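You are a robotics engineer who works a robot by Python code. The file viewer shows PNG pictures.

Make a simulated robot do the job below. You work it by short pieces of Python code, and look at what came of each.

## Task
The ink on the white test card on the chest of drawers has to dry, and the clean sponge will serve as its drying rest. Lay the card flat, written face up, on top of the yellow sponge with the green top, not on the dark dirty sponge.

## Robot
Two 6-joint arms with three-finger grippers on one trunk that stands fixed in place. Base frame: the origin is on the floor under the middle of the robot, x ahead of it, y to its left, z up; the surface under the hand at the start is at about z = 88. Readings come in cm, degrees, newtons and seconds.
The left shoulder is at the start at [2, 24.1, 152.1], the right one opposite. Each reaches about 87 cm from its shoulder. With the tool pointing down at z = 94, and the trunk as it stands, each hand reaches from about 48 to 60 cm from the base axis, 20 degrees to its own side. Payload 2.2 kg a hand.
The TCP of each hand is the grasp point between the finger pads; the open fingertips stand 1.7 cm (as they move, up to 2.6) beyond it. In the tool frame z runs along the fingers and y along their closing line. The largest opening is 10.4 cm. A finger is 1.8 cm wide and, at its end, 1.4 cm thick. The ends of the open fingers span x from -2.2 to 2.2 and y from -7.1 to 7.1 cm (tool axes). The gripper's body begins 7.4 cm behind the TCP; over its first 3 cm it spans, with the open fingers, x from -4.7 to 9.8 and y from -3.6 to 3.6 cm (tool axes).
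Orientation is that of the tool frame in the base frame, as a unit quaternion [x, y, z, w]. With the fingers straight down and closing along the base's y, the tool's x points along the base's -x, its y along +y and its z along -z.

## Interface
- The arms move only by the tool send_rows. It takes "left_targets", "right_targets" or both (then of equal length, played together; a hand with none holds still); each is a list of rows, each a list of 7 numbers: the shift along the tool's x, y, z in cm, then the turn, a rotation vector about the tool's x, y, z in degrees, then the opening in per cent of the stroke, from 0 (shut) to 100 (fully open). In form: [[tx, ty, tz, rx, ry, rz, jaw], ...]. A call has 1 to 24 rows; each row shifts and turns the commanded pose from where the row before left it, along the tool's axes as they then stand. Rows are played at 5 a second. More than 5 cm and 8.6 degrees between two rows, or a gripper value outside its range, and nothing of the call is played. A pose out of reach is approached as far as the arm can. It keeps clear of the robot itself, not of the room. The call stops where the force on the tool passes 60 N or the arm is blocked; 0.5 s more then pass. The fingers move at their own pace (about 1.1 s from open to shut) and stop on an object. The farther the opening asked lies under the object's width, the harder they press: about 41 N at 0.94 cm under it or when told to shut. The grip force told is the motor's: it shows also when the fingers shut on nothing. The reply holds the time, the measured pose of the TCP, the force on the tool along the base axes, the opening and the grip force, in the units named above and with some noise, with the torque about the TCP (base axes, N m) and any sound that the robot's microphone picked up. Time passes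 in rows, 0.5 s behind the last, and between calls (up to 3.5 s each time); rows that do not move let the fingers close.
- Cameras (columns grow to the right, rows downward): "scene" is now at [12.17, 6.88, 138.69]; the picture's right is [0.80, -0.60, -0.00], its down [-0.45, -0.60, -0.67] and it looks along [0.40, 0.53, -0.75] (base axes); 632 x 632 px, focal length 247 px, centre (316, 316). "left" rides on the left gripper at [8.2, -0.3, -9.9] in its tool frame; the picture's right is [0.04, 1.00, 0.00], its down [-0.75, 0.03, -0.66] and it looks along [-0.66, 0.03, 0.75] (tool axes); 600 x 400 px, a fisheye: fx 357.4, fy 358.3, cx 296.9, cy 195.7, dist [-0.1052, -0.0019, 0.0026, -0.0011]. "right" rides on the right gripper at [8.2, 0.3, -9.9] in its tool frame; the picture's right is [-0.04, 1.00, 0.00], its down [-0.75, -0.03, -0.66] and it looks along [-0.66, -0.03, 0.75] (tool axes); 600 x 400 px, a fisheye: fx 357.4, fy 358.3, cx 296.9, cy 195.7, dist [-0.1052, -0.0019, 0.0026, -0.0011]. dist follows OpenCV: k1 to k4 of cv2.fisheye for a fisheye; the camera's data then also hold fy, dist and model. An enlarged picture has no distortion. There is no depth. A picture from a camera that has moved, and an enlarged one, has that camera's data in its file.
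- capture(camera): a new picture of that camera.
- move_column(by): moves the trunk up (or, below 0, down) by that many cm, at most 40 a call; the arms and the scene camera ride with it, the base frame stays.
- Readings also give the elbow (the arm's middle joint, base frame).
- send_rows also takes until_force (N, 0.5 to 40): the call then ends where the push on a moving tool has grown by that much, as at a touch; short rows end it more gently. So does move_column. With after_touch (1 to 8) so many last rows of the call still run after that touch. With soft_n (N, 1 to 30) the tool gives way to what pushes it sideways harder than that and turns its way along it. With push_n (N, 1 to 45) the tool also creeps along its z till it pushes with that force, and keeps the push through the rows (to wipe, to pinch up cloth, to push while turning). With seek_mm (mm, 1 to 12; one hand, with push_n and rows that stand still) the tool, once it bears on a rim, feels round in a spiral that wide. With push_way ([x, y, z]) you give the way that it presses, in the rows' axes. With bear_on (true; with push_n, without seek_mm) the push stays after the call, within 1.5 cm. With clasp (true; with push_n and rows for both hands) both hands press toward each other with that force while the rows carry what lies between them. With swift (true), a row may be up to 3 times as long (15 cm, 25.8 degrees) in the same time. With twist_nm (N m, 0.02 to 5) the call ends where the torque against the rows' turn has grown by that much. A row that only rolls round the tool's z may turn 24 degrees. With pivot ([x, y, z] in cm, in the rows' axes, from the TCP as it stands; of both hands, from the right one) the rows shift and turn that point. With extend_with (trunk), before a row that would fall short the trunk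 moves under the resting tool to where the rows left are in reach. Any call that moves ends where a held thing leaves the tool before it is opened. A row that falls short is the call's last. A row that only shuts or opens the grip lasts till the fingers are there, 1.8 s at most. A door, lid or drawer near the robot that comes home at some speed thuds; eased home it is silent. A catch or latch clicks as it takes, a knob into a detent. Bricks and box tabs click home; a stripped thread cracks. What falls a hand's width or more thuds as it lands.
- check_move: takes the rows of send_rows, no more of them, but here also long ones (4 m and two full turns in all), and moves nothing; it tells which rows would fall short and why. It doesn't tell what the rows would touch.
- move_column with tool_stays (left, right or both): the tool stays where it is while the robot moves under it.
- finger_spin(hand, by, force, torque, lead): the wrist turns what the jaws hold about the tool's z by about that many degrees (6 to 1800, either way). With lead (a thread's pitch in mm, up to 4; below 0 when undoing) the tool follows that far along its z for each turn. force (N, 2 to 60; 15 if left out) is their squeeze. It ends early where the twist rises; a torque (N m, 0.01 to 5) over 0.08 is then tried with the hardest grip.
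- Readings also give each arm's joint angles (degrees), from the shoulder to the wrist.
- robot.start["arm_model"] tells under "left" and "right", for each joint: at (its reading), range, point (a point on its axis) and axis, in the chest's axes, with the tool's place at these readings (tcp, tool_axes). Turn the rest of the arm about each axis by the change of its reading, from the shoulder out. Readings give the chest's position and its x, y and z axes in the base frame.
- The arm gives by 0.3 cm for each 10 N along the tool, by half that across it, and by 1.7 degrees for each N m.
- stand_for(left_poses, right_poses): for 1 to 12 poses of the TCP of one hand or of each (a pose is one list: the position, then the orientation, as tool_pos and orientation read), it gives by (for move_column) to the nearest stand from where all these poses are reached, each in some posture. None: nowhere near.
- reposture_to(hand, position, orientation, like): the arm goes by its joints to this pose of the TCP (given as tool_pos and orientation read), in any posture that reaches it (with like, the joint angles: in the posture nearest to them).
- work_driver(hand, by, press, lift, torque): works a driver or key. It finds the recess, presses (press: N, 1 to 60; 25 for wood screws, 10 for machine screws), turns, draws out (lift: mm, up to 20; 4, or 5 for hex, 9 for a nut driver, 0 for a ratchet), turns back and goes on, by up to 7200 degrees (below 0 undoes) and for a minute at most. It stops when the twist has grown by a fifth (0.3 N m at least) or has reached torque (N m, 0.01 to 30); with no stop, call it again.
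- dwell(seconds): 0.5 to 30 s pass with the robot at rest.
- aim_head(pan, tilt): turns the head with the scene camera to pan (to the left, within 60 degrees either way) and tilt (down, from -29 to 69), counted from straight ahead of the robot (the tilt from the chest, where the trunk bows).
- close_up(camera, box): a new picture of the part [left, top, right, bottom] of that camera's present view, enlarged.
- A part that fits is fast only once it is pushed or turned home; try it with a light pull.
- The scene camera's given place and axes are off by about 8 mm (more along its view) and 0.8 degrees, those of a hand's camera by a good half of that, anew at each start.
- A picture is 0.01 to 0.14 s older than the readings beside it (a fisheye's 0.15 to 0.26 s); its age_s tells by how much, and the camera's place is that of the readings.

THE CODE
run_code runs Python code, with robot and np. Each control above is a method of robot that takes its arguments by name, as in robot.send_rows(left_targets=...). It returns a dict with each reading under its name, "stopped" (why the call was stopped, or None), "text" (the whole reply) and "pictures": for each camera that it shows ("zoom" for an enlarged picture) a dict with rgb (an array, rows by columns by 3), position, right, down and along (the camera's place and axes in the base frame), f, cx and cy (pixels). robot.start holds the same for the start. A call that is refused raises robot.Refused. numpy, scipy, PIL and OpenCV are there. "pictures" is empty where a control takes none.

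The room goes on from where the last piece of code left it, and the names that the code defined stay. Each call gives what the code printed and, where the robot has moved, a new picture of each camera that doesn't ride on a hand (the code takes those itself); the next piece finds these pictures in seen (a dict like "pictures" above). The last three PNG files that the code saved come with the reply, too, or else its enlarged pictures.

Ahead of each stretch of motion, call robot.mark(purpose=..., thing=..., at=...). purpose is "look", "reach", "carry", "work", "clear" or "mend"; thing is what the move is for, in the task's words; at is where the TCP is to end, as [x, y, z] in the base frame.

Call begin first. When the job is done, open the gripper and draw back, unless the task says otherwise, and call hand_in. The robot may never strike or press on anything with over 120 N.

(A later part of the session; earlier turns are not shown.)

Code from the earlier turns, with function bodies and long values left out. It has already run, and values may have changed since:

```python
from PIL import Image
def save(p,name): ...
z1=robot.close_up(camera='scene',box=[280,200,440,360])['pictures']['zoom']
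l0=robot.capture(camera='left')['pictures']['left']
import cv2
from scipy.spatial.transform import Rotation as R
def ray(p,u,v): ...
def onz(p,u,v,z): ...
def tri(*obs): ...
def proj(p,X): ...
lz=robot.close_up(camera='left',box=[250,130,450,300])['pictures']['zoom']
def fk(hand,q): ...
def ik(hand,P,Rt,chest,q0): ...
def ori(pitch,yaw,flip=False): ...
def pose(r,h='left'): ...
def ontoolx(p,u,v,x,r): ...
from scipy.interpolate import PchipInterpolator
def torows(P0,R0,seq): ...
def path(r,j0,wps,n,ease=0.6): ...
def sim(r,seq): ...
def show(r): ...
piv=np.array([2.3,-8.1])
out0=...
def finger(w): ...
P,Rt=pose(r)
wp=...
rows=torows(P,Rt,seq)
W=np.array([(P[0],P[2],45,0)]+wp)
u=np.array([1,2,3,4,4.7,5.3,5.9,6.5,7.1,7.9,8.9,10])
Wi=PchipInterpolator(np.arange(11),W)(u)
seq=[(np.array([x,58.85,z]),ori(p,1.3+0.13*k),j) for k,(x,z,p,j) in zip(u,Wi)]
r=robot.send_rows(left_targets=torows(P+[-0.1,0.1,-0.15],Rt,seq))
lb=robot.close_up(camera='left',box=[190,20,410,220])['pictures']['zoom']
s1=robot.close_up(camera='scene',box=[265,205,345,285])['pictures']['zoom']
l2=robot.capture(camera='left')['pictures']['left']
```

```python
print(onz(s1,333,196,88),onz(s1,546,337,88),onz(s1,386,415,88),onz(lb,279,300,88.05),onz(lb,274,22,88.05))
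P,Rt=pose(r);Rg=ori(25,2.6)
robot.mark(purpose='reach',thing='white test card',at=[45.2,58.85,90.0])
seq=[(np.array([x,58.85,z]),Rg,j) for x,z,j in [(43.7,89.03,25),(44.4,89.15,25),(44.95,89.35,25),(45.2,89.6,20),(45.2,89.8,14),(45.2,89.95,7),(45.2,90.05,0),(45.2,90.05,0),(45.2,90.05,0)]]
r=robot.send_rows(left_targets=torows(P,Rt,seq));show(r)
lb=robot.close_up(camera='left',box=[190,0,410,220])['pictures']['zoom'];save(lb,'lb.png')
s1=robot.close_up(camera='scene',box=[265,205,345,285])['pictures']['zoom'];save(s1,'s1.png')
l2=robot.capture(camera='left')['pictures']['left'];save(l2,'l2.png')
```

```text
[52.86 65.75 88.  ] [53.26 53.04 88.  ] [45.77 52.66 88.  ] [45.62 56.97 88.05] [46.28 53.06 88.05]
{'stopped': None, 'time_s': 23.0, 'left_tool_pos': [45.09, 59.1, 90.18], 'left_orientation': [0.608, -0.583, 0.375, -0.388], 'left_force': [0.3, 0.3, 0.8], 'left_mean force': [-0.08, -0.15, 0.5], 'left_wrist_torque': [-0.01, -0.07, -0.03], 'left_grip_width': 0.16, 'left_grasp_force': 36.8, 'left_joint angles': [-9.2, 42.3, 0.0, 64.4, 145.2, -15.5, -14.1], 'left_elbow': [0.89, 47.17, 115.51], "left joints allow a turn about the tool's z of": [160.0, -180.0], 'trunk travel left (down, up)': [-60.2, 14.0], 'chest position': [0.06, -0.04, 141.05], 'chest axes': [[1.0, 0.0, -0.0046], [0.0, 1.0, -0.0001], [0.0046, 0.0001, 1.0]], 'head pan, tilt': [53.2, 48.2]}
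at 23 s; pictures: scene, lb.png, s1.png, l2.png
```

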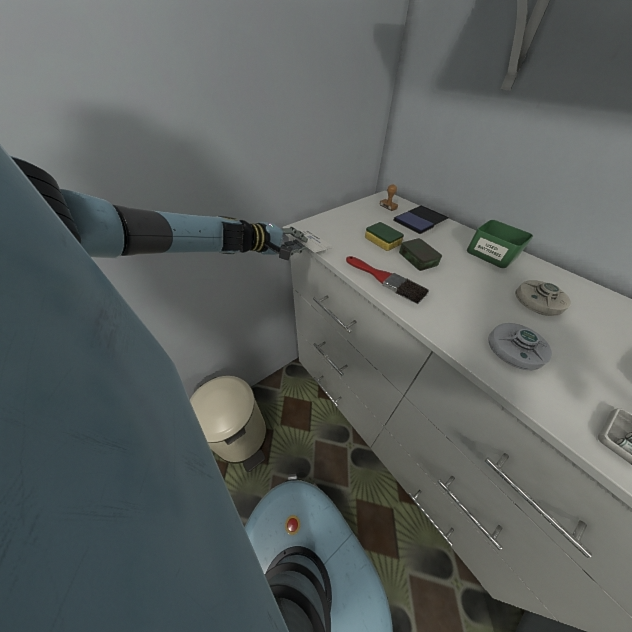

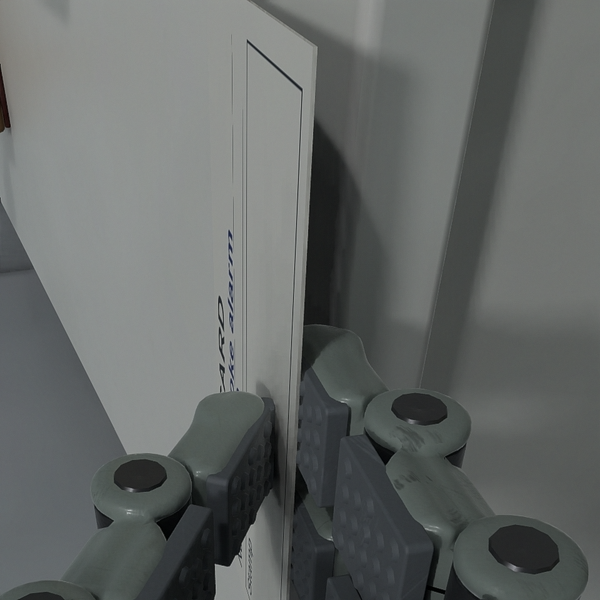

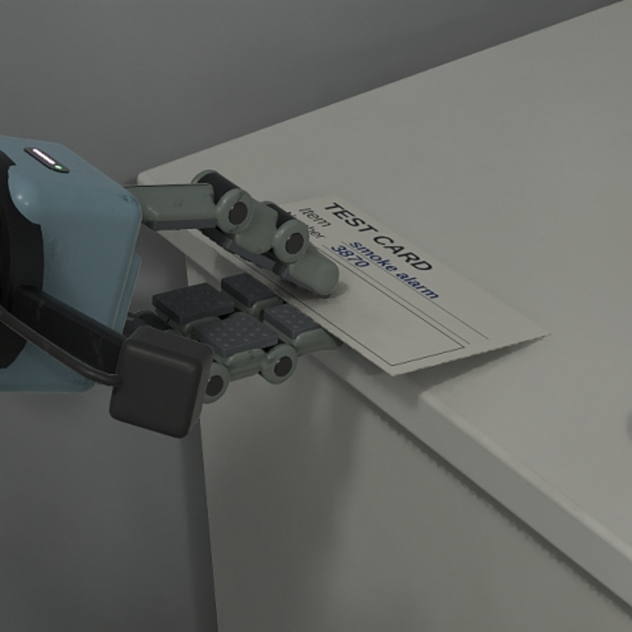

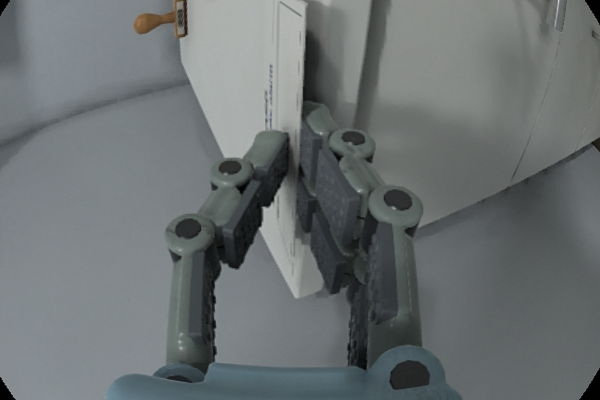

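```python
r_grasp=r;s_grasp=s1;lb_grasp=lb
robot.mark(purpose='carry',thing='white test card',at=[62.6,47.0,93.6])
rows,seq=path(r,0,[([45.8,58.8,92.5],ori(26,2.6),0),([48.5,57.2,95.2],ori(27,2.3),0),([53,53.8,97],ori(28,2),0)],12,ease=0.7)
sim(r,seq);c=robot.check_move(left_targets=rows)['text'];print(c)
if 'every row is in reach' in c:
    r=robot.send_rows(left_targets=rows);show(r)
    lb=robot.close_up(camera='left',box=[190,0,410,220])['pictures']['zoom'];save(lb,'lb.png')
    s1=robot.close_up(camera='scene',box=[310,180,415,285])['pictures']['zoom'];save(s1,'s1.png')
    l2=robot.capture(camera='left')['pictures']['left'];save(l2,'l2.png')
```

```text
[45.18 59.08 90.69] 0 [-10.  43.   0.  65. 143. -15. -11.] 0.0 [  1.  47. 116.]
[45.39 58.99 91.47] 0 [-10.  44.   0.  68. 139. -13.  -6.] 0.0 [  1.  48. 116.]
[45.75 58.82 92.39] 0 [-11.  45.   0.  70. 131. -12.   4.] 0.0 [  0.  48. 117.]
[46.34 58.52 93.33] 0 [-11.  46.   0.  72. 121. -11.  14.] 0.0 [  0.  49. 117.]
[47.23 58.   94.26] 0 [-11.  46.   0.  74. 108. -10.  28.] 0.0 [  1.  49. 117.]
[48.26 57.35 95.05] 0 [ -9.  46.   0.  75.  94. -11.  41.] 0.0 [  1.  49. 117.]
[49.26 56.69 95.64] 0 [ -8.  45.   0.  76.  83. -12.  51.] 0.0 [  2.  48. 117.]
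[50.24 55.99 96.15] 0 [ -7.  45.   0.  77.  75. -14.  59.] 0.0 [  2.  48. 116.]
[51.16 55.28 96.54] 0 [ -5.  44.   0.  77.  69. -15.  64.] 0.0 [  3.  48. 116.]
[51.97 54.64 96.8 ] 0 [ -4.  43.   0.  78.  65. -16.  67.] 0.0 [  3.  47. 116.]
[52.6  54.13 96.94] 0 [ -3.  42.   0.  78.  62. -17.  69.] 0.0 [  4.  47. 115.]
[53.  53.8 97. ] 0 [ -2.  41.   0.  78.  60. -18.  70.] 0.0 [  4.  47. 115.]
every row is in reach
{'stopped': None, 'time_s': 25.9, 'left_tool_pos': [53.18, 53.65, 96.99], 'left_orientation': [0.617, -0.596, 0.354, -0.372], 'left_force': [-0.5, 0.1, 0.3], 'left_wrist_torque': [-0.03, -0.02, -0.01], 'left_grip_width': 0.11, 'left_grasp_force': 36.2, 'left_joint angles': [-1.6, 41.1, 0.0, 78.3, 57.1, -18.4, 72.6], 'left_elbow': [4.56, 46.69, 114.93], "left joints allow a turn about the tool's z of": [240.0, -100.0], 'trunk travel left (down, up)': [-60.2, 14.0], 'chest position': [0.07, -0.04, 141.05], 'chest axes': [[1.0, 0.0, -0.0046], [0.0, 1.0, -0.0001], [0.0046, 0.0001, 1.0]], 'head pan, tilt': [53.2, 48.2]}
at 26 s; pictures: scene, lb.png, s1.png, l2.png
```

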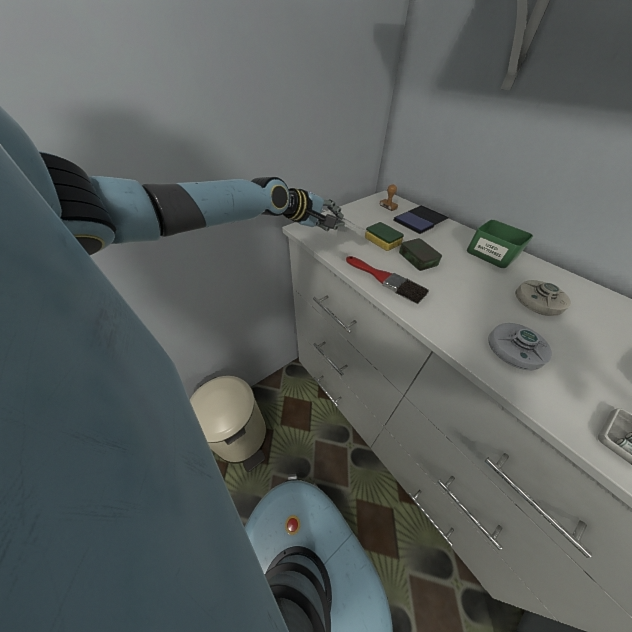

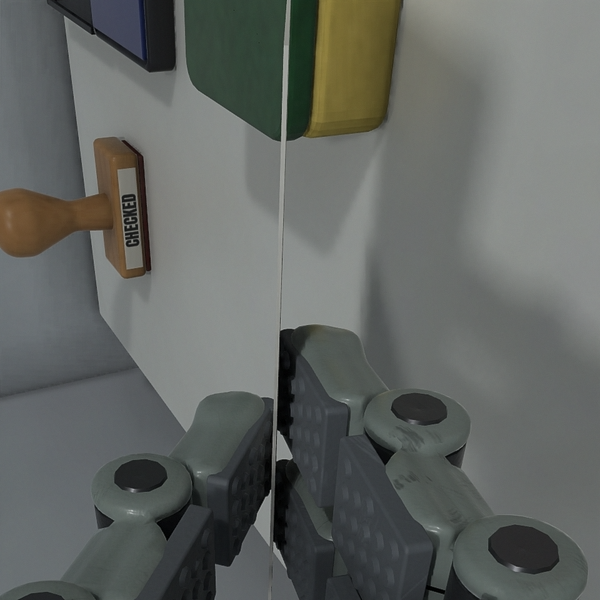

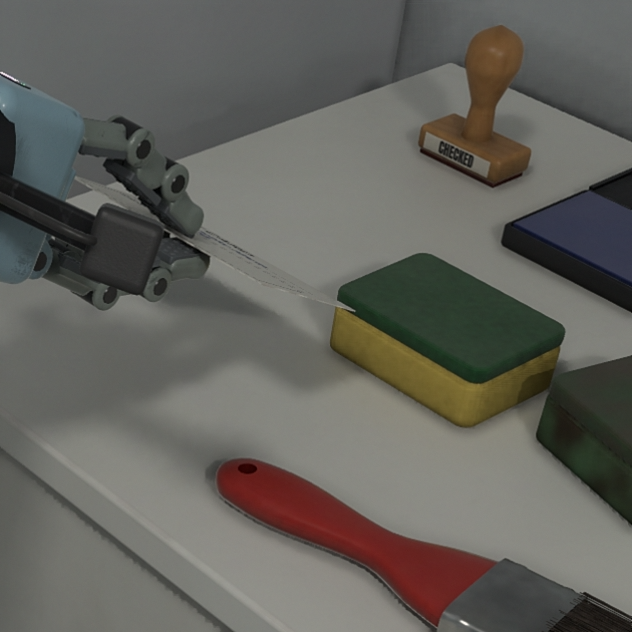

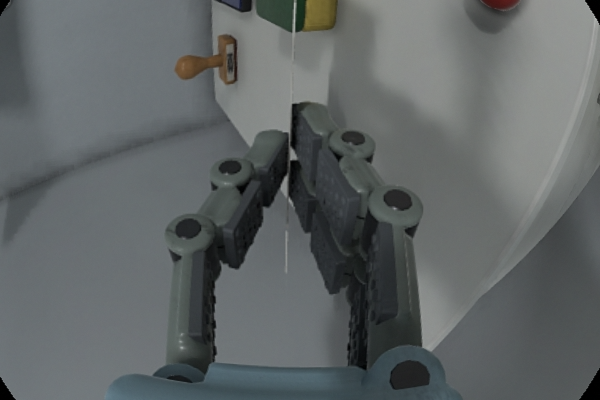

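```python
P,Rt=pose(r)
def ontooly(p,u,v,r):
    P,Rt=pose(r);o,d=ray(p,u,v);o=Rt.T@(o-P);d=Rt.T@d
    return o+d*(0-o[1])/d[1]
print('far corner at grasp',onz(s_grasp,551,335,88),onz(s_grasp,335,195,88),pose(r_grasp)[0])
ls=robot.close_up(camera='left',box=[240,0,360,80])['pictures']['zoom']
def overlay(p,c,name,L=9.6,Wd=7.0,h=91.0,yaw=1.0,rad=0.8):
    im=p['rgb'].copy();Rz=R.from_euler('z',yaw,degrees=True).as_matrix()
    for z in (88,h):
        pts=[]
        for k,(sx,sy) in enumerate([(1,1),(-1,1),(-1,-1),(1,-1)]):
            for a in np.radians(np.linspace(90*k,90*k+90,5)):
                pts.append(proj(p,np.r_[c,z]+Rz@[sx*(Wd/2-rad)+rad*np.cos(a),sy*(L/2-rad)+rad*np.sin(a),0]))
        cv2.polylines(im,[np.int32(pts)],True,(255,0,255),1)
    Image.fromarray(im).save(name)
for p,n in ((s1,'o1.png'),(ls,'o2.png'),(lz,'o3.png')): overlay(p,[67.4,46.95],n)
```

```text
far corner at grasp [53.48 53.03 88.  ] [52.96 65.77 88.  ] [45.09 59.1  90.18]
at 26 s; pictures: o1.png, o2.png, o3.png
```

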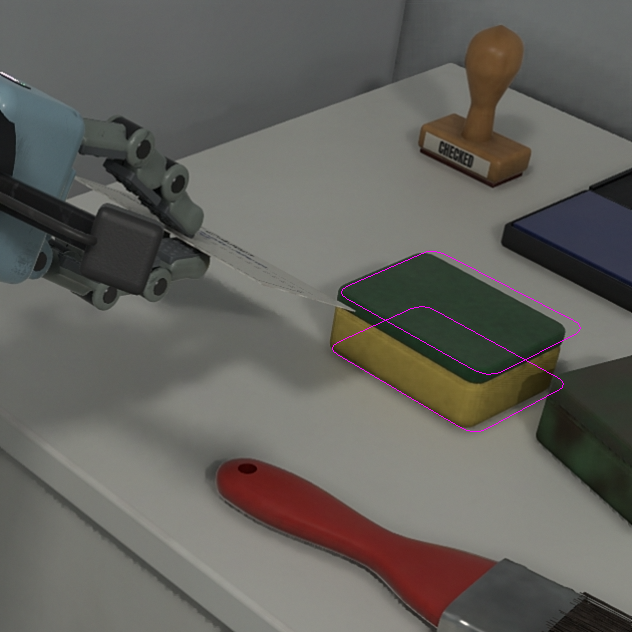

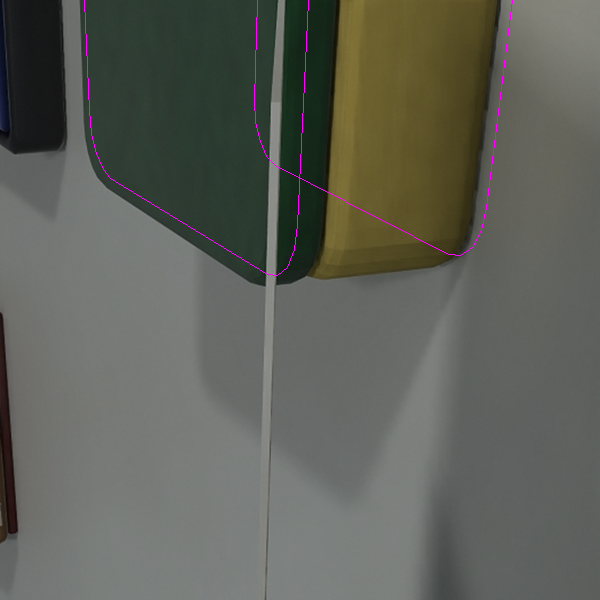

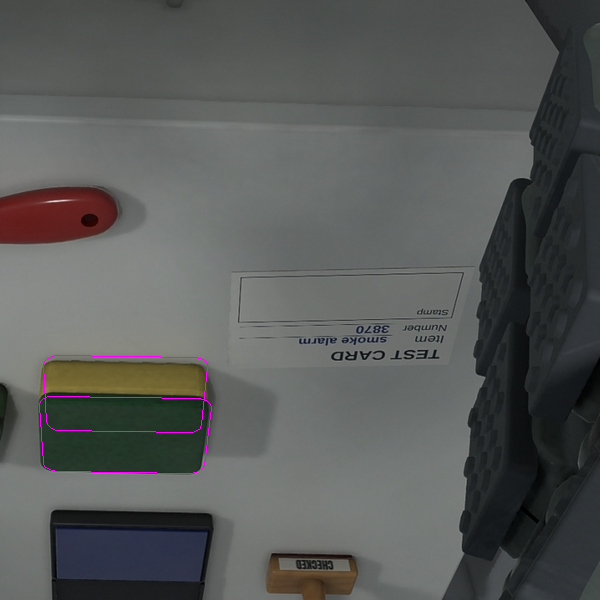

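```python
print([onz(z1,*uv,91) for uv in [(443,296),(450,289),(505,277),(584,346),(512,375)]])
print([onz(l0,*uv,91) for uv in [(251,257),(244,284),(190,272),(195,247)]])
sd=robot.close_up(camera='scene',box=[360,205,450,285])['pictures']['zoom']
im=sd['rgb'].copy()
for yc,col in ((47,(255,0,0)),(47.9,(255,255,0))):
    cv2.polylines(im,[np.int32([proj(sd,[67+a*3.81,yc+0.1+b*6.35,91]) for a,b in [(1,1),(-1,1),(-1,-1),(1,-1)]])],True,col,1)
Image.fromarray(im).save('sd.png')
```

```text
[array([66.24, 40.44, 91.  ]), array([67.32, 40.69, 91.  ]), array([71.93, 39.11, 91.  ]), array([70.09, 30.37, 91.  ]), array([63.42, 31.53, 91.  ])]
[array([64.87, 40.22, 91.  ]), array([72.37, 38.54, 91.  ]), array([69.93, 29.39, 91.  ]), array([63.22, 31.55, 91.  ])]
at 26 s; pictures: sd.png
```

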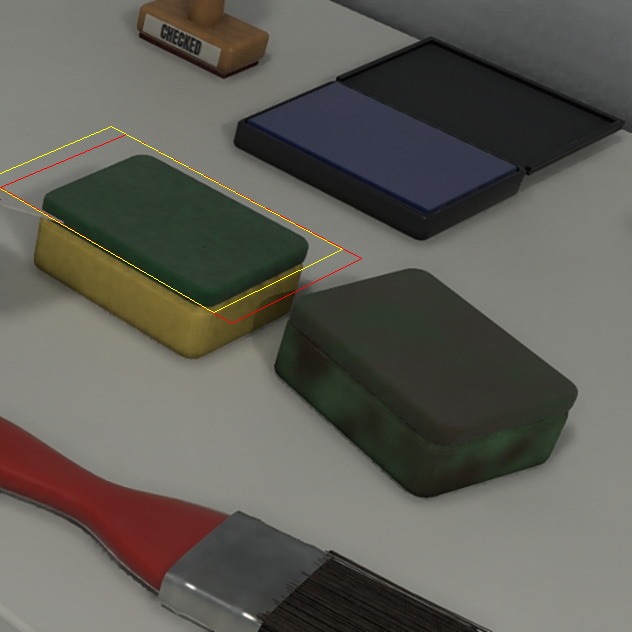

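```python
robot.mark(purpose='carry',thing='white test card',at=[62.45,47.9,93.7])
rows,seq=path(r,0,[([59,49.5,96.3],ori(22,1.4),0),([62.0,48.05,94.9],ori(18,1),0),([62.45,47.9,93.7],ori(17,1),0)],13,ease=0.85)
sim(r,seq);c=robot.check_move(left_targets=rows)['text'];print(c)
if 'every row is in reach' in c:
    r=robot.send_rows(left_targets=rows);show(r)
    lb=robot.close_up(camera='left',box=[210,0,430,220])['pictures']['zoom'];save(lb,'lb.png')
    s1=robot.close_up(camera='scene',box=[345,195,425,275])['pictures']['zoom'];save(s1,'s1.png')
    l2=robot.capture(camera='left')['pictures']['left'];save(l2,'l2.png')
```

```text
[53.43 53.43 96.99] 0 [ -1.  40.   0.  78.  58. -18.  71.] 0.0 [  5.  46. 115.]
[53.93 53.02 96.98] 0 [ -0.  40.   0.  77.  58. -18.  70.] 0.0 [  5.  46. 115.]
[54.63 52.45 96.94] 0 [  1.  38.   0.  76.  58. -18.  69.] 0.0 [  5.  45. 114.]
[55.49 51.79 96.86] 0 [  2.  37.   0.  75.  58. -17.  66.] 0.0 [  6.  45. 114.]
[56.47 51.09 96.74] 0 [  4.  35.   0.  74.  60. -17.  63.] 0.0 [  7.  44. 113.]
[57.53 50.39 96.57] 0 [  6.  33.   0.  72.  62. -16.  59.] 0.0 [  8.  43. 113.]
[58.61 49.73 96.38] 0 [  8.  31.   0.  69.  66. -15.  53.] 0.0 [  9.  42. 112.]
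[59.73 49.11 96.12] 0 [ 10.  30.   0.  66.  72. -14.  45.] 0.0 [ 10.  41. 112.]
[60.86 48.54 95.7 ] 0 [ 12.  28.   0.  63.  81. -14.  33.] 0.0 [ 12.  40. 112.]
[61.71 48.16 95.19] 0 [ 14.  26.   0.  59.  93. -13.  20.] 0.0 [ 13.  39. 112.]
[62.15 47.99 94.64] 0 [ 16.  26.   0.  56. 103. -13.   8.] 0.0 [ 13.  39. 112.]
[62.37 47.92 94.04] 0 [ 17.  25.   0.  53. 111. -14.  -1.] 0.0 [ 14.  38. 112.]
[62.45 47.9  93.7 ] 0 [ 17.  25.   0.  51. 116. -14.  -6.] 0.0 [ 14.  38. 112.]
every row is in reach
{'stopped': None, 'time_s': 28.7, 'left_tool_pos': [62.46, 47.97, 93.66], 'left_orientation': [0.575, -0.563, 0.418, -0.422], 'left_force': [0.1, -0.4, 0.1], 'left_wrist_torque': [-0.01, -0.01, -0.02], 'left_grip_width': 0.11, 'left_grasp_force': 36.8, 'left_joint angles': [17.3, 24.7, 0.0, 52.1, 114.2, -14.1, -3.5], 'left_elbow': [14.15, 38.38, 112.08], "left joints allow a turn about the tool's z of": [170.0, -180.0], 'trunk travel left (down, up)': [-60.2, 14.0], 'chest position': [0.09, -0.05, 141.05], 'chest axes': [[1.0, 0.0, -0.0048], [0.0, 1.0, -0.0001], [0.0048, 0.0001, 1.0]], 'head pan, tilt': [53.2, 48.2]}
at 29 s; pictures: scene, lb.png, s1.png, l2.png
```

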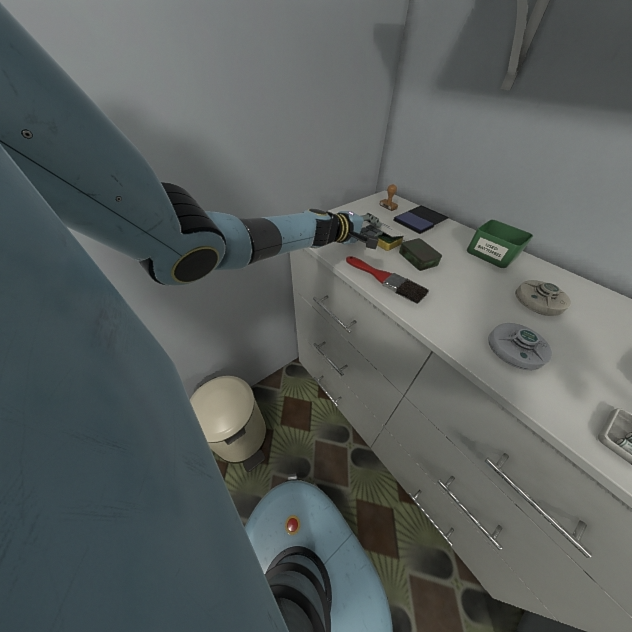

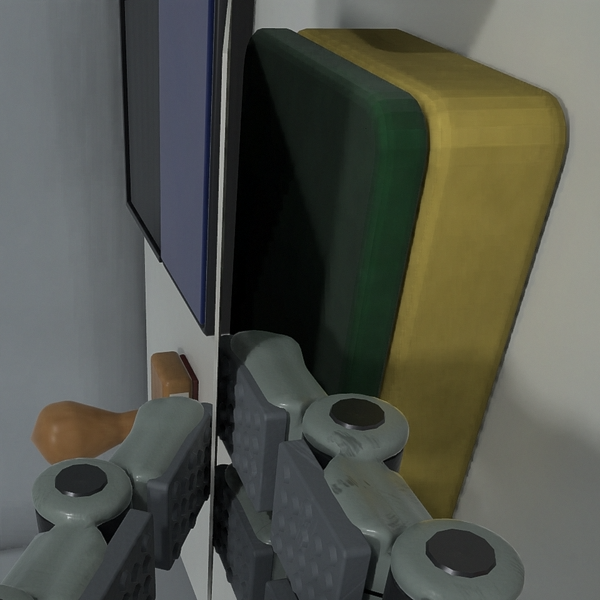

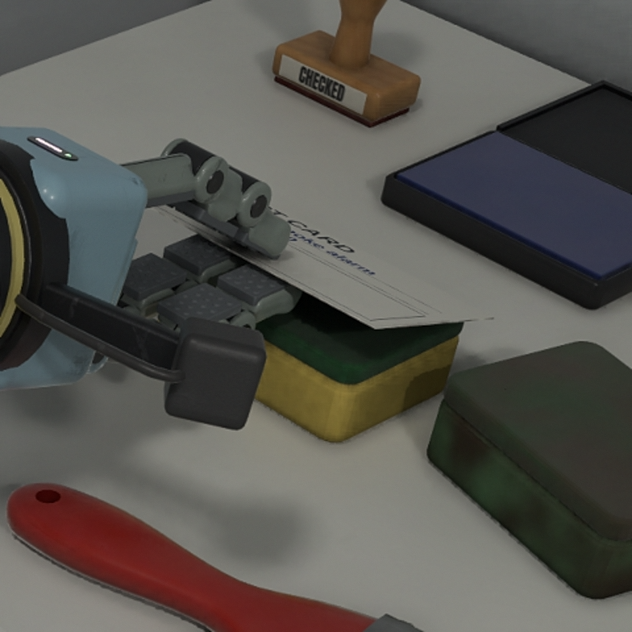

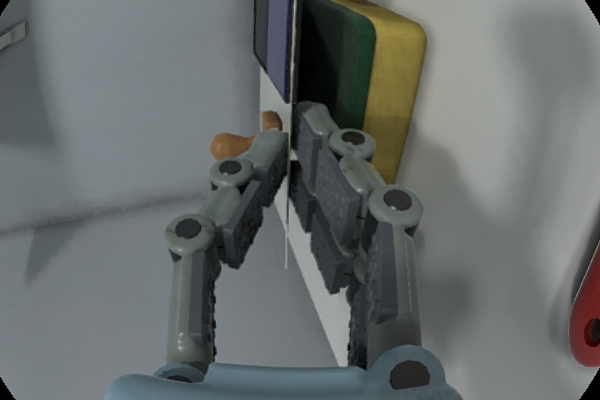

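```python
P,Rt=pose(r)
print('front foot',onz(lb,545,240,88.3),onz(lb,462,495,88.3),'top rim',onz(lb,372,200,91),onz(lb,357,370,91),'seam',onz(lb,421,200,90.3),onz(lb,384,385,90.3),'far',onz(lb,245,90,91),onz(lb,232,320,91))
print('card',ontooly(s1,494,319,r),ontooly(s1,377,329,r),onz(s1,494,319,91.1))
def tcp_for(tipx,tipz,pitch,w):
    Rt=ori(pitch,1);f=finger(w);o=Rt@np.r_[0,f['padtip']]
    T=np.array([tipx-o[0],47.95,tipz-o[2]])
    return T,Rt,{k:(T+Rt@np.r_[0,v])[[0,2]] for k,v in f.items()}
print('tip now',P+Rt@np.r_[0,finger(0.1)['padtip']])
plan=[(64.4,92.9,17.5,0.8),(64.35,92.8,18.5,1.5),(64.25,92.75,20,2.2),(64.1,92.65,21.5,2.9),(63.9,92.55,23,3.5),(63.7,92.4,24.5,4.0),(63.55,92.15,26,4.0),(63.45,91.75,27,4.0),(63.4,91.3,28,4.0),(63.35,90.9,28.5,4.0),(63.25,90.6,29,4.0),(63.0,90.45,29,4.0)]
seq=[]
for x,z,p,w in plan:
    T,Rr,f=tcp_for(x,z,p,w);seq.append((T,Rr,w/10.4*100));print(T,{k:f[k] for k in('tip','tipo','tipo2','k1','k2')})
sim(r,seq);rows=torows(P,Rt,seq);print(robot.check_move(left_targets=rows)['text'])
```

```text
front foot [63.38 43.98 88.3 ] [63.43 49.12 88.3 ] top rim [64.18 43.51 91.  ] [63.71 46.14 91.  ] seam [63.95 43.47 90.3 ] [63.91 46.63 90.3 ] far [70.47 43.41 91.  ] [70.46 48.49 91.  ]
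card [6.62 0.   7.63] [6.68 0.   0.3 ] [70.42 41.8  91.1 ]
tip now [64.41 48.   93.  ]
[62.5  47.95 93.99] {'tip': array([64.51, 92.49]), 'tipo': array([64.29, 91.88]), 'tipo2': array([63.82, 91.75]), 'k1': array([61.6, 91.8]), 'k2': array([58.44, 92.03])}
[62.53 47.95 94.33] {'tip': array([64.44, 92.38]), 'tipo': array([64.18, 91.78]), 'tipo2': array([63.7 , 91.68]), 'k1': array([61.49, 91.86]), 'k2': array([58.35, 92.27])}
[62.57 47.95 94.73] {'tip': array([64.31, 92.32]), 'tipo': array([64.02, 91.75]), 'tipo2': array([63.53, 91.68]), 'k1': array([61.34, 92.  ]), 'k2': array([58.23, 92.62])}
[62.59 47.95 95.07] {'tip': array([64.13, 92.22]), 'tipo': array([63.8 , 91.66]), 'tipo2': array([63.31, 91.63]), 'k1': array([61.14, 92.09]), 'k2': array([58.08, 92.92])}
[62.58 47.95 95.35] {'tip': array([63.91, 92.12]), 'tipo': array([63.54, 91.58]), 'tipo2': array([63.05, 91.58]), 'k1': array([60.91, 92.17]), 'k2': array([57.91, 93.18])}
[62.58 47.95 95.5 ] {'tip': array([63.68, 91.97]), 'tipo': array([63.29, 91.46]), 'tipo2': array([62.8 , 91.48]), 'k1': array([60.7 , 92.19]), 'k2': array([57.75, 93.36])}
[62.51 47.95 95.28] {'tip': array([63.52, 91.72]), 'tipo': array([63.11, 91.22]), 'tipo2': array([62.63, 91.25]), 'k1': array([60.54, 92.02]), 'k2': array([57.63, 93.26])}
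[62.46 47.95 94.9 ] {'tip': array([63.42, 91.32]), 'tipo': array([63.  , 90.82]), 'tipo2': array([62.51, 90.87]), 'k1': array([60.44, 91.67]), 'k2': array([57.55, 92.97])}
[62.47 47.95 94.46] {'tip': array([63.36, 90.87]), 'tipo': array([62.93, 90.38]), 'tipo2': array([62.45, 90.43]), 'k1': array([60.39, 91.27]), 'k2': array([57.52, 92.62])}
[62.45 47.95 94.07] {'tip': array([63.3 , 90.47]), 'tipo': array([62.87, 89.99]), 'tipo2': array([62.39, 90.04]), 'k1': array([60.34, 90.9 ]), 'k2': array([57.48, 92.27])}
[62.37 47.95 93.78] {'tip': array([63.2 , 90.17]), 'tipo': array([62.77, 89.69]), 'tipo2': array([62.28, 89.75]), 'k1': array([60.24, 90.62]), 'k2': array([57.39, 92.02])}
[62.12 47.95 93.63] {'tip': array([62.95, 90.02]), 'tipo': array([62.52, 89.54]), 'tipo2': array([62.03, 89.6 ]), 'k1': array([59.99, 90.47]), 'k2': array([57.14, 91.87])}
[62.5  47.95 93.99] 8 [ 17.  25.   0.  53. 110. -14.   0.] 0.0 [ 14.  38. 112.]
[62.53 47.95 94.33] 14 [ 17.  25.   0.  54. 101. -14.  10.] 0.0 [ 14.  39. 112.]
[62.57 47.95 94.73] 21 [ 17.  26.   0.  56.  88. -14.  23.] 0.0 [ 14.  39. 112.]
[62.59 47.95 95.07] 28 [ 16.  26.   0.  58.  77. -15.  34.] 0.0 [ 14.  39. 112.]
[62.58 47.95 95.35] 34 [ 16.  26.   0.  60.  69. -17.  43.] 0.0 [ 14.  39. 112.]
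[62.58 47.95 95.5 ] 38 [ 16.  27.   0.  61.  63. -18.  50.] 0.0 [ 14.  39. 113.]
[62.51 47.95 95.28] 38 [ 17.  27.   0.  61.  59. -20.  53.] 0.0 [ 14.  39. 113.]
[62.46 47.95 94.9 ] 38 [ 17.  27.   0.  60.  58. -21.  54.] 0.0 [ 14.  39. 113.]
[62.47 47.95 94.46] 38 [ 17.  26.   0.  60.  57. -21.  55.] 0.0 [ 14.  39. 113.]
[62.45 47.95 94.07] 38 [ 18.  26.   0.  59.  57. -21.  54.] 0.0 [ 14.  39. 113.]
[62.37 47.95 93.78] 38 [ 18.  26.   0.  58.  56. -22.  55.] 0.0 [ 14.  39. 113.]
[62.12 47.95 93.63] 38 [ 17.  26.   0.  59.  57. -22.  55.] 0.0 [ 14.  39. 113.]
every row is in reach
at 29 s; pictures: scene
```

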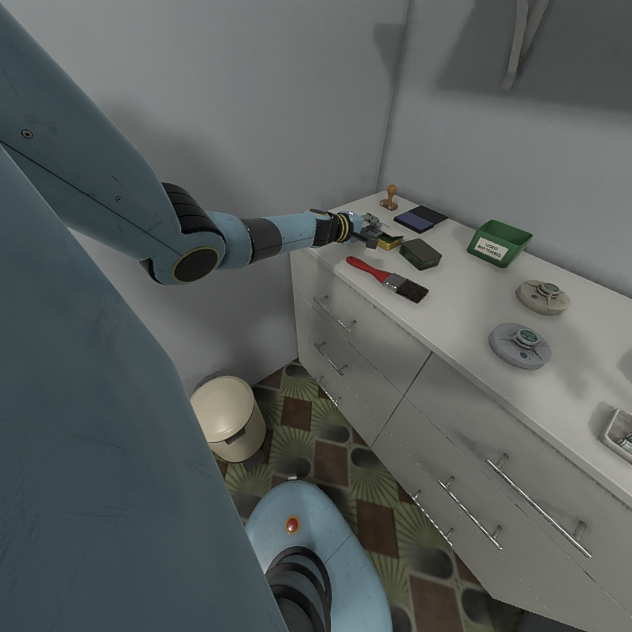

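```python
robot.mark(purpose='clear',thing='white test card',at=[62.1,47.95,93.6])
r=robot.send_rows(left_targets=rows);show(r)
lb=robot.close_up(camera='left',box=[210,0,430,220])['pictures']['zoom'];save(lb,'lb.png')
s1=robot.close_up(camera='scene',box=[345,195,425,275])['pictures']['zoom'];save(s1,'s1.png')
l2=robot.capture(camera='left')['pictures']['left'];save(l2,'l2.png')
```

```text
{'stopped': None, 'time_s': 31.6, 'left_tool_pos': [61.99, 48.03, 93.27], 'left_orientation': [0.613, -0.604, 0.356, -0.365], 'left_force': [0.2, 0.3, -0.5], 'left_wrist_torque': [-0.02, -0.04, 0.0], 'left_grip_width': 3.98, 'left_grasp_force': 0.1, 'left_joint angles': [17.0, 26.1, 0.0, 59.1, 56.4, -20.9, 54.5], 'left_elbow': [13.77, 39.08, 112.35], "left joints allow a turn about the tool's z of": [220.0, -120.0], 'trunk travel left (down, up)': [-60.2, 14.0], 'chest position': [0.09, -0.05, 141.05], 'chest axes': [[1.0, 0.0, -0.0048], [0.0, 1.0, -0.0001], [0.0048, 0.0001, 1.0]], 'head pan, tilt': [53.2, 48.2]}
at 32 s; pictures: scene, lb.png, s1.png, l2.png
```

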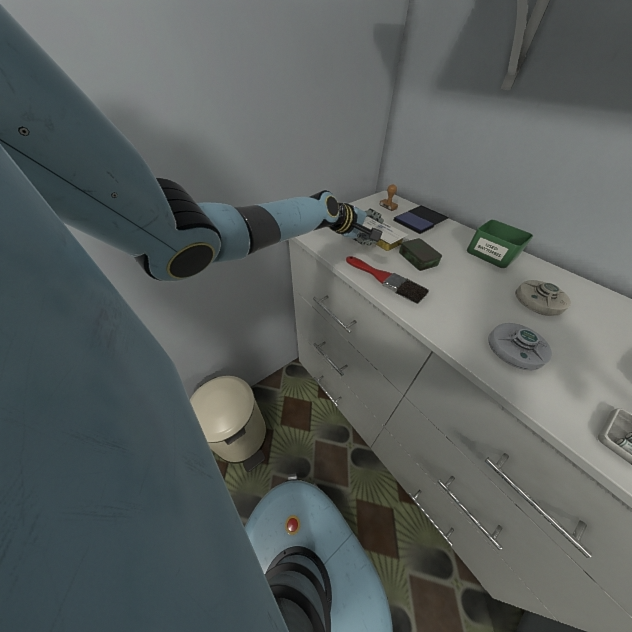

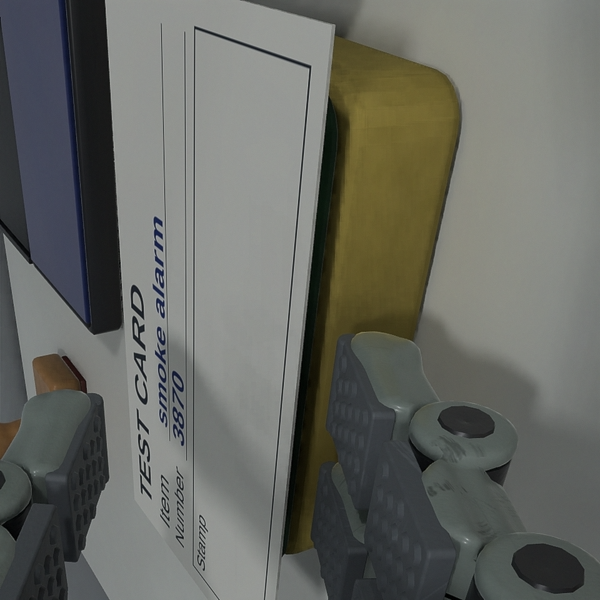

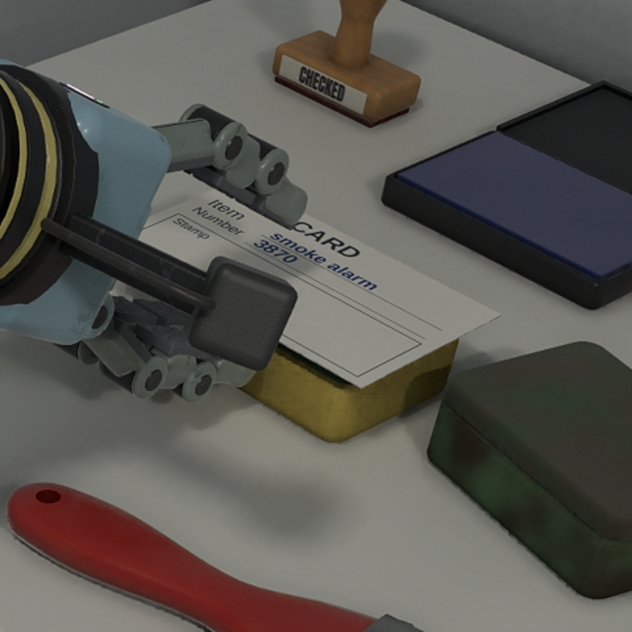

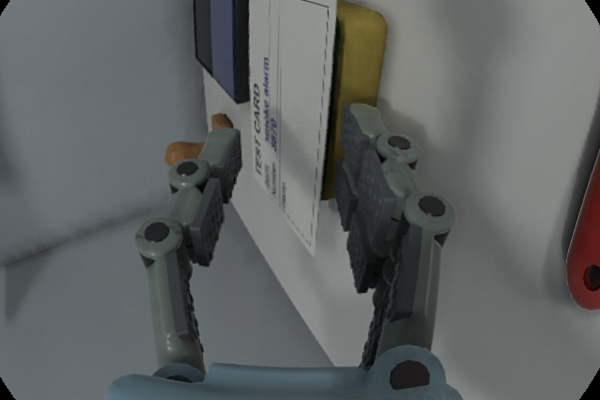

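```python
robot.mark(purpose='clear',thing='white test card',at=[50,48,105])
rows,seq=path(r,38.4,[([60.2,48,93.7],ori(29,1),38.4),([57,48,97],ori(30,1),42),([50,48,105],ori(33,1),100)],12,ease=0.8)
sim(r,seq);c=robot.check_move(left_targets=rows)['text'];print(c)
if 'every row is in reach' in c:
    r=robot.send_rows(left_targets=rows);print(r['text'])
    s1=robot.close_up(camera='scene',box=[335,175,465,305])['pictures']['zoom'];save(s1,'s1.png')
    s2=robot.close_up(camera='scene',box=[352,205,417,270])['pictures']['zoom'];save(s2,'s2.png')
    l2=robot.capture(camera='left')['pictures']['left'];save(l2,'l2.png')
```

```text
[61.41 48.02 93.35] 38 [ 16.  27.   0.  60.  57. -21.  55.] 0.0 [ 13.  39. 112.]
[60.42 48.   93.62] 38 [ 14.  27.   0.  63.  55. -21.  59.] 0.0 [ 12.  40. 112.]
[59.31 48.   94.27] 39 [ 11.  29.   0.  68.  51. -22.  64.] 0.0 [ 11.  41. 112.]
[58.16 48.   95.56] 41 [  8.  31.   0.  73.  47. -24.  72.] 0.0 [  9.  42. 112.]
[56.92 48.   97.09] 43 [  5.  33.   0.  79.  43. -26.  79.] 0.0 [  8.  43. 113.]
[55.58 48.   98.54] 53 [  2.  36.   0.  84.  40. -28.  85.] 0.0 [  6.  44. 113.]
[ 54.26  48.   100.01] 64 [ -1.  39.   0.  89.  38. -29.  91.] 0.0 [  5.  46. 114.]
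[ 53.02  48.   101.42] 74 [ -4.  42.   0.  94.  36. -31.  97.] 0.0 [  3.  47. 115.]
[ 51.91  48.   102.7 ] 84 [ -7.  46.   0.  98.  35. -31. 102.] 0.0 [  2.  49. 117.]
[ 51.01  48.   103.78] 91 [ -9.  49.   0. 101.  34. -32. 107.] 0.0 [  2.  50. 118.]
[ 50.35  48.   104.57] 97 [-11.  51.   0. 103.  33. -32. 111.] 0.0 [  1.  51. 119.]
[ 50.  48. 105.] 100 [-12.  53.   0. 104.  32. -32. 113.] 0.0 [  1.  51. 120.]
every row is in reach
time_s: 34.3
left_tool_pos: [49.87, 47.76, 105.31]
left_orientation: [0.628, -0.616, 0.335, -0.337]
left_force: [1.1, 0.3, -0.3]
left_wrist_torque: [0.0, -0.02, 0.02]
left_grip_width: 10.36
left_grasp_force: 0.1
left_joint angles: [-12.0, 53.8, 0.0, 105.0, 31.7, -32.4, 114.9]
left_elbow: [0.71, 51.52, 120.64]
right_tool_pos: [51.51, -24.03, 100.68]
right_orientation: [0.0, 1.0, 0.0, 0.0]
right_force: [-0.5, 0.4, -0.7]
right_wrist_torque: [-0.03, 0.03, 0.0]
right_grip_width: 10.38
right_grasp_force: 0.0
right_joint angles: [28.8, 0.0, 0.0, 84.5, 0.0, -113.1, 0.0]
right_elbow: [21.19, -24.06, 112.2]
left joints allow a turn about the tool's z of: [280.0, -50.0]
trunk travel left (down, up): [-60.2, 14.0]
chest position: [0.05, -0.04, 141.05]
chest axes: [[1.0, 0.0, -0.0045], [0.0, 1.0, -0.0002], [0.0045, 0.0002, 1.0]]
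head pan, tilt: [53.2, 48.2]
at 34 s; pictures: scene, s1.png, s2.png, l2.png
```

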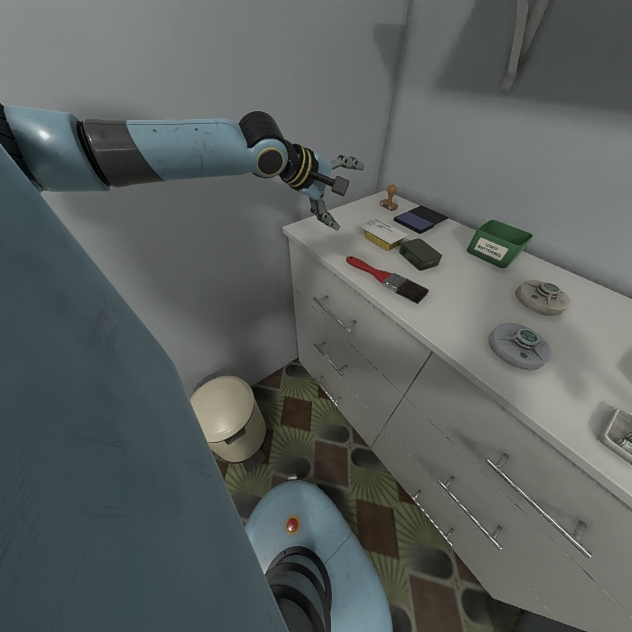

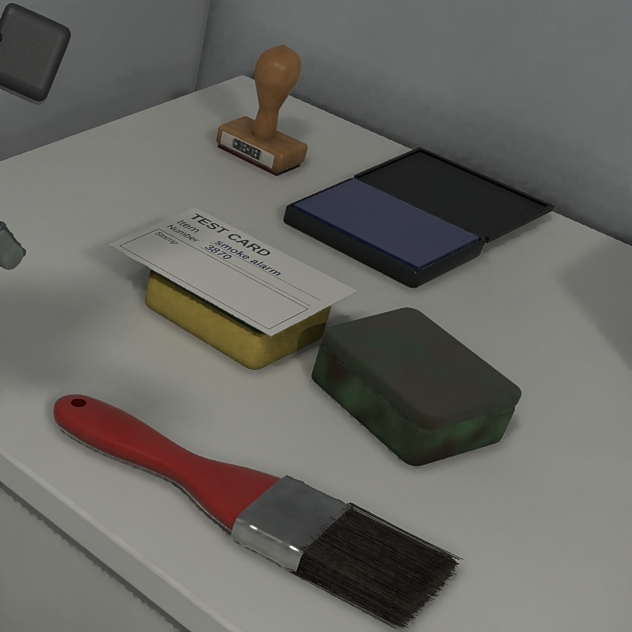

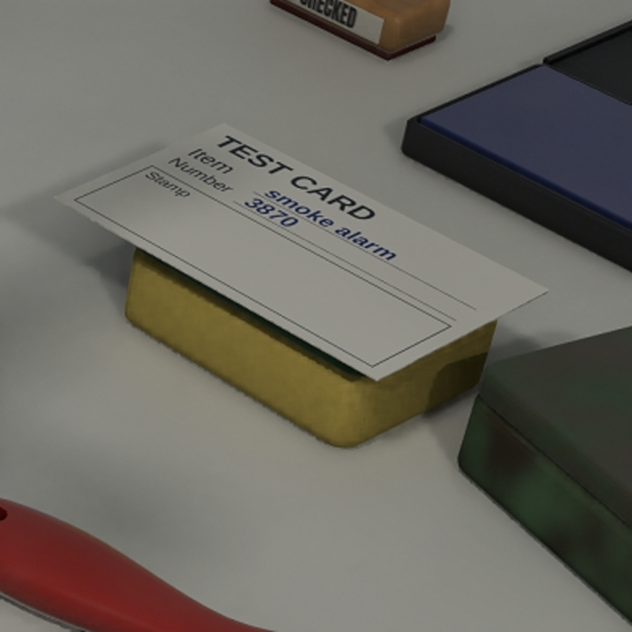

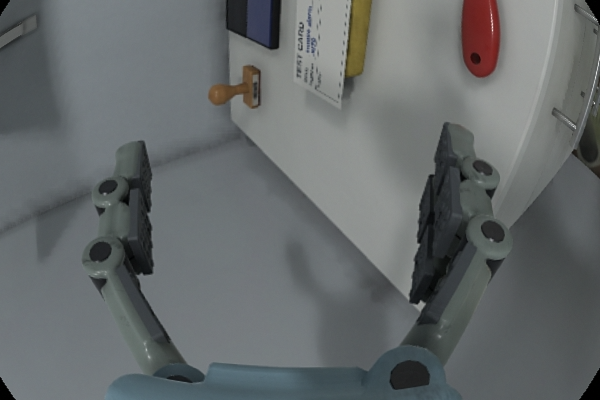

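```python
C=np.array([onz(s2,*uv,91.05) for uv in [(53,197),(223,123),(549,290),(376,380)]]);print(C,C.mean(0),np.linalg.norm(C-np.roll(C,1,0),axis=1))
print('dirty corner',onz(s2,487,364,91),onz(s2,500,357,91))
```

```text
[[63.15 54.43 91.05]
 [70.69 54.63 91.05]
 [70.93 41.89 91.05]
 [63.34 41.69 91.05]] [67.03 48.16 91.05] [12.74  7.54 12.74  7.59]
dirty corner [66.5  40.43 91.  ] [67.07 40.45 91.  ]
at 34 s; pictures: none, as the robot has not moved
```

Request:
hand_in()

```text
Handed in.
```

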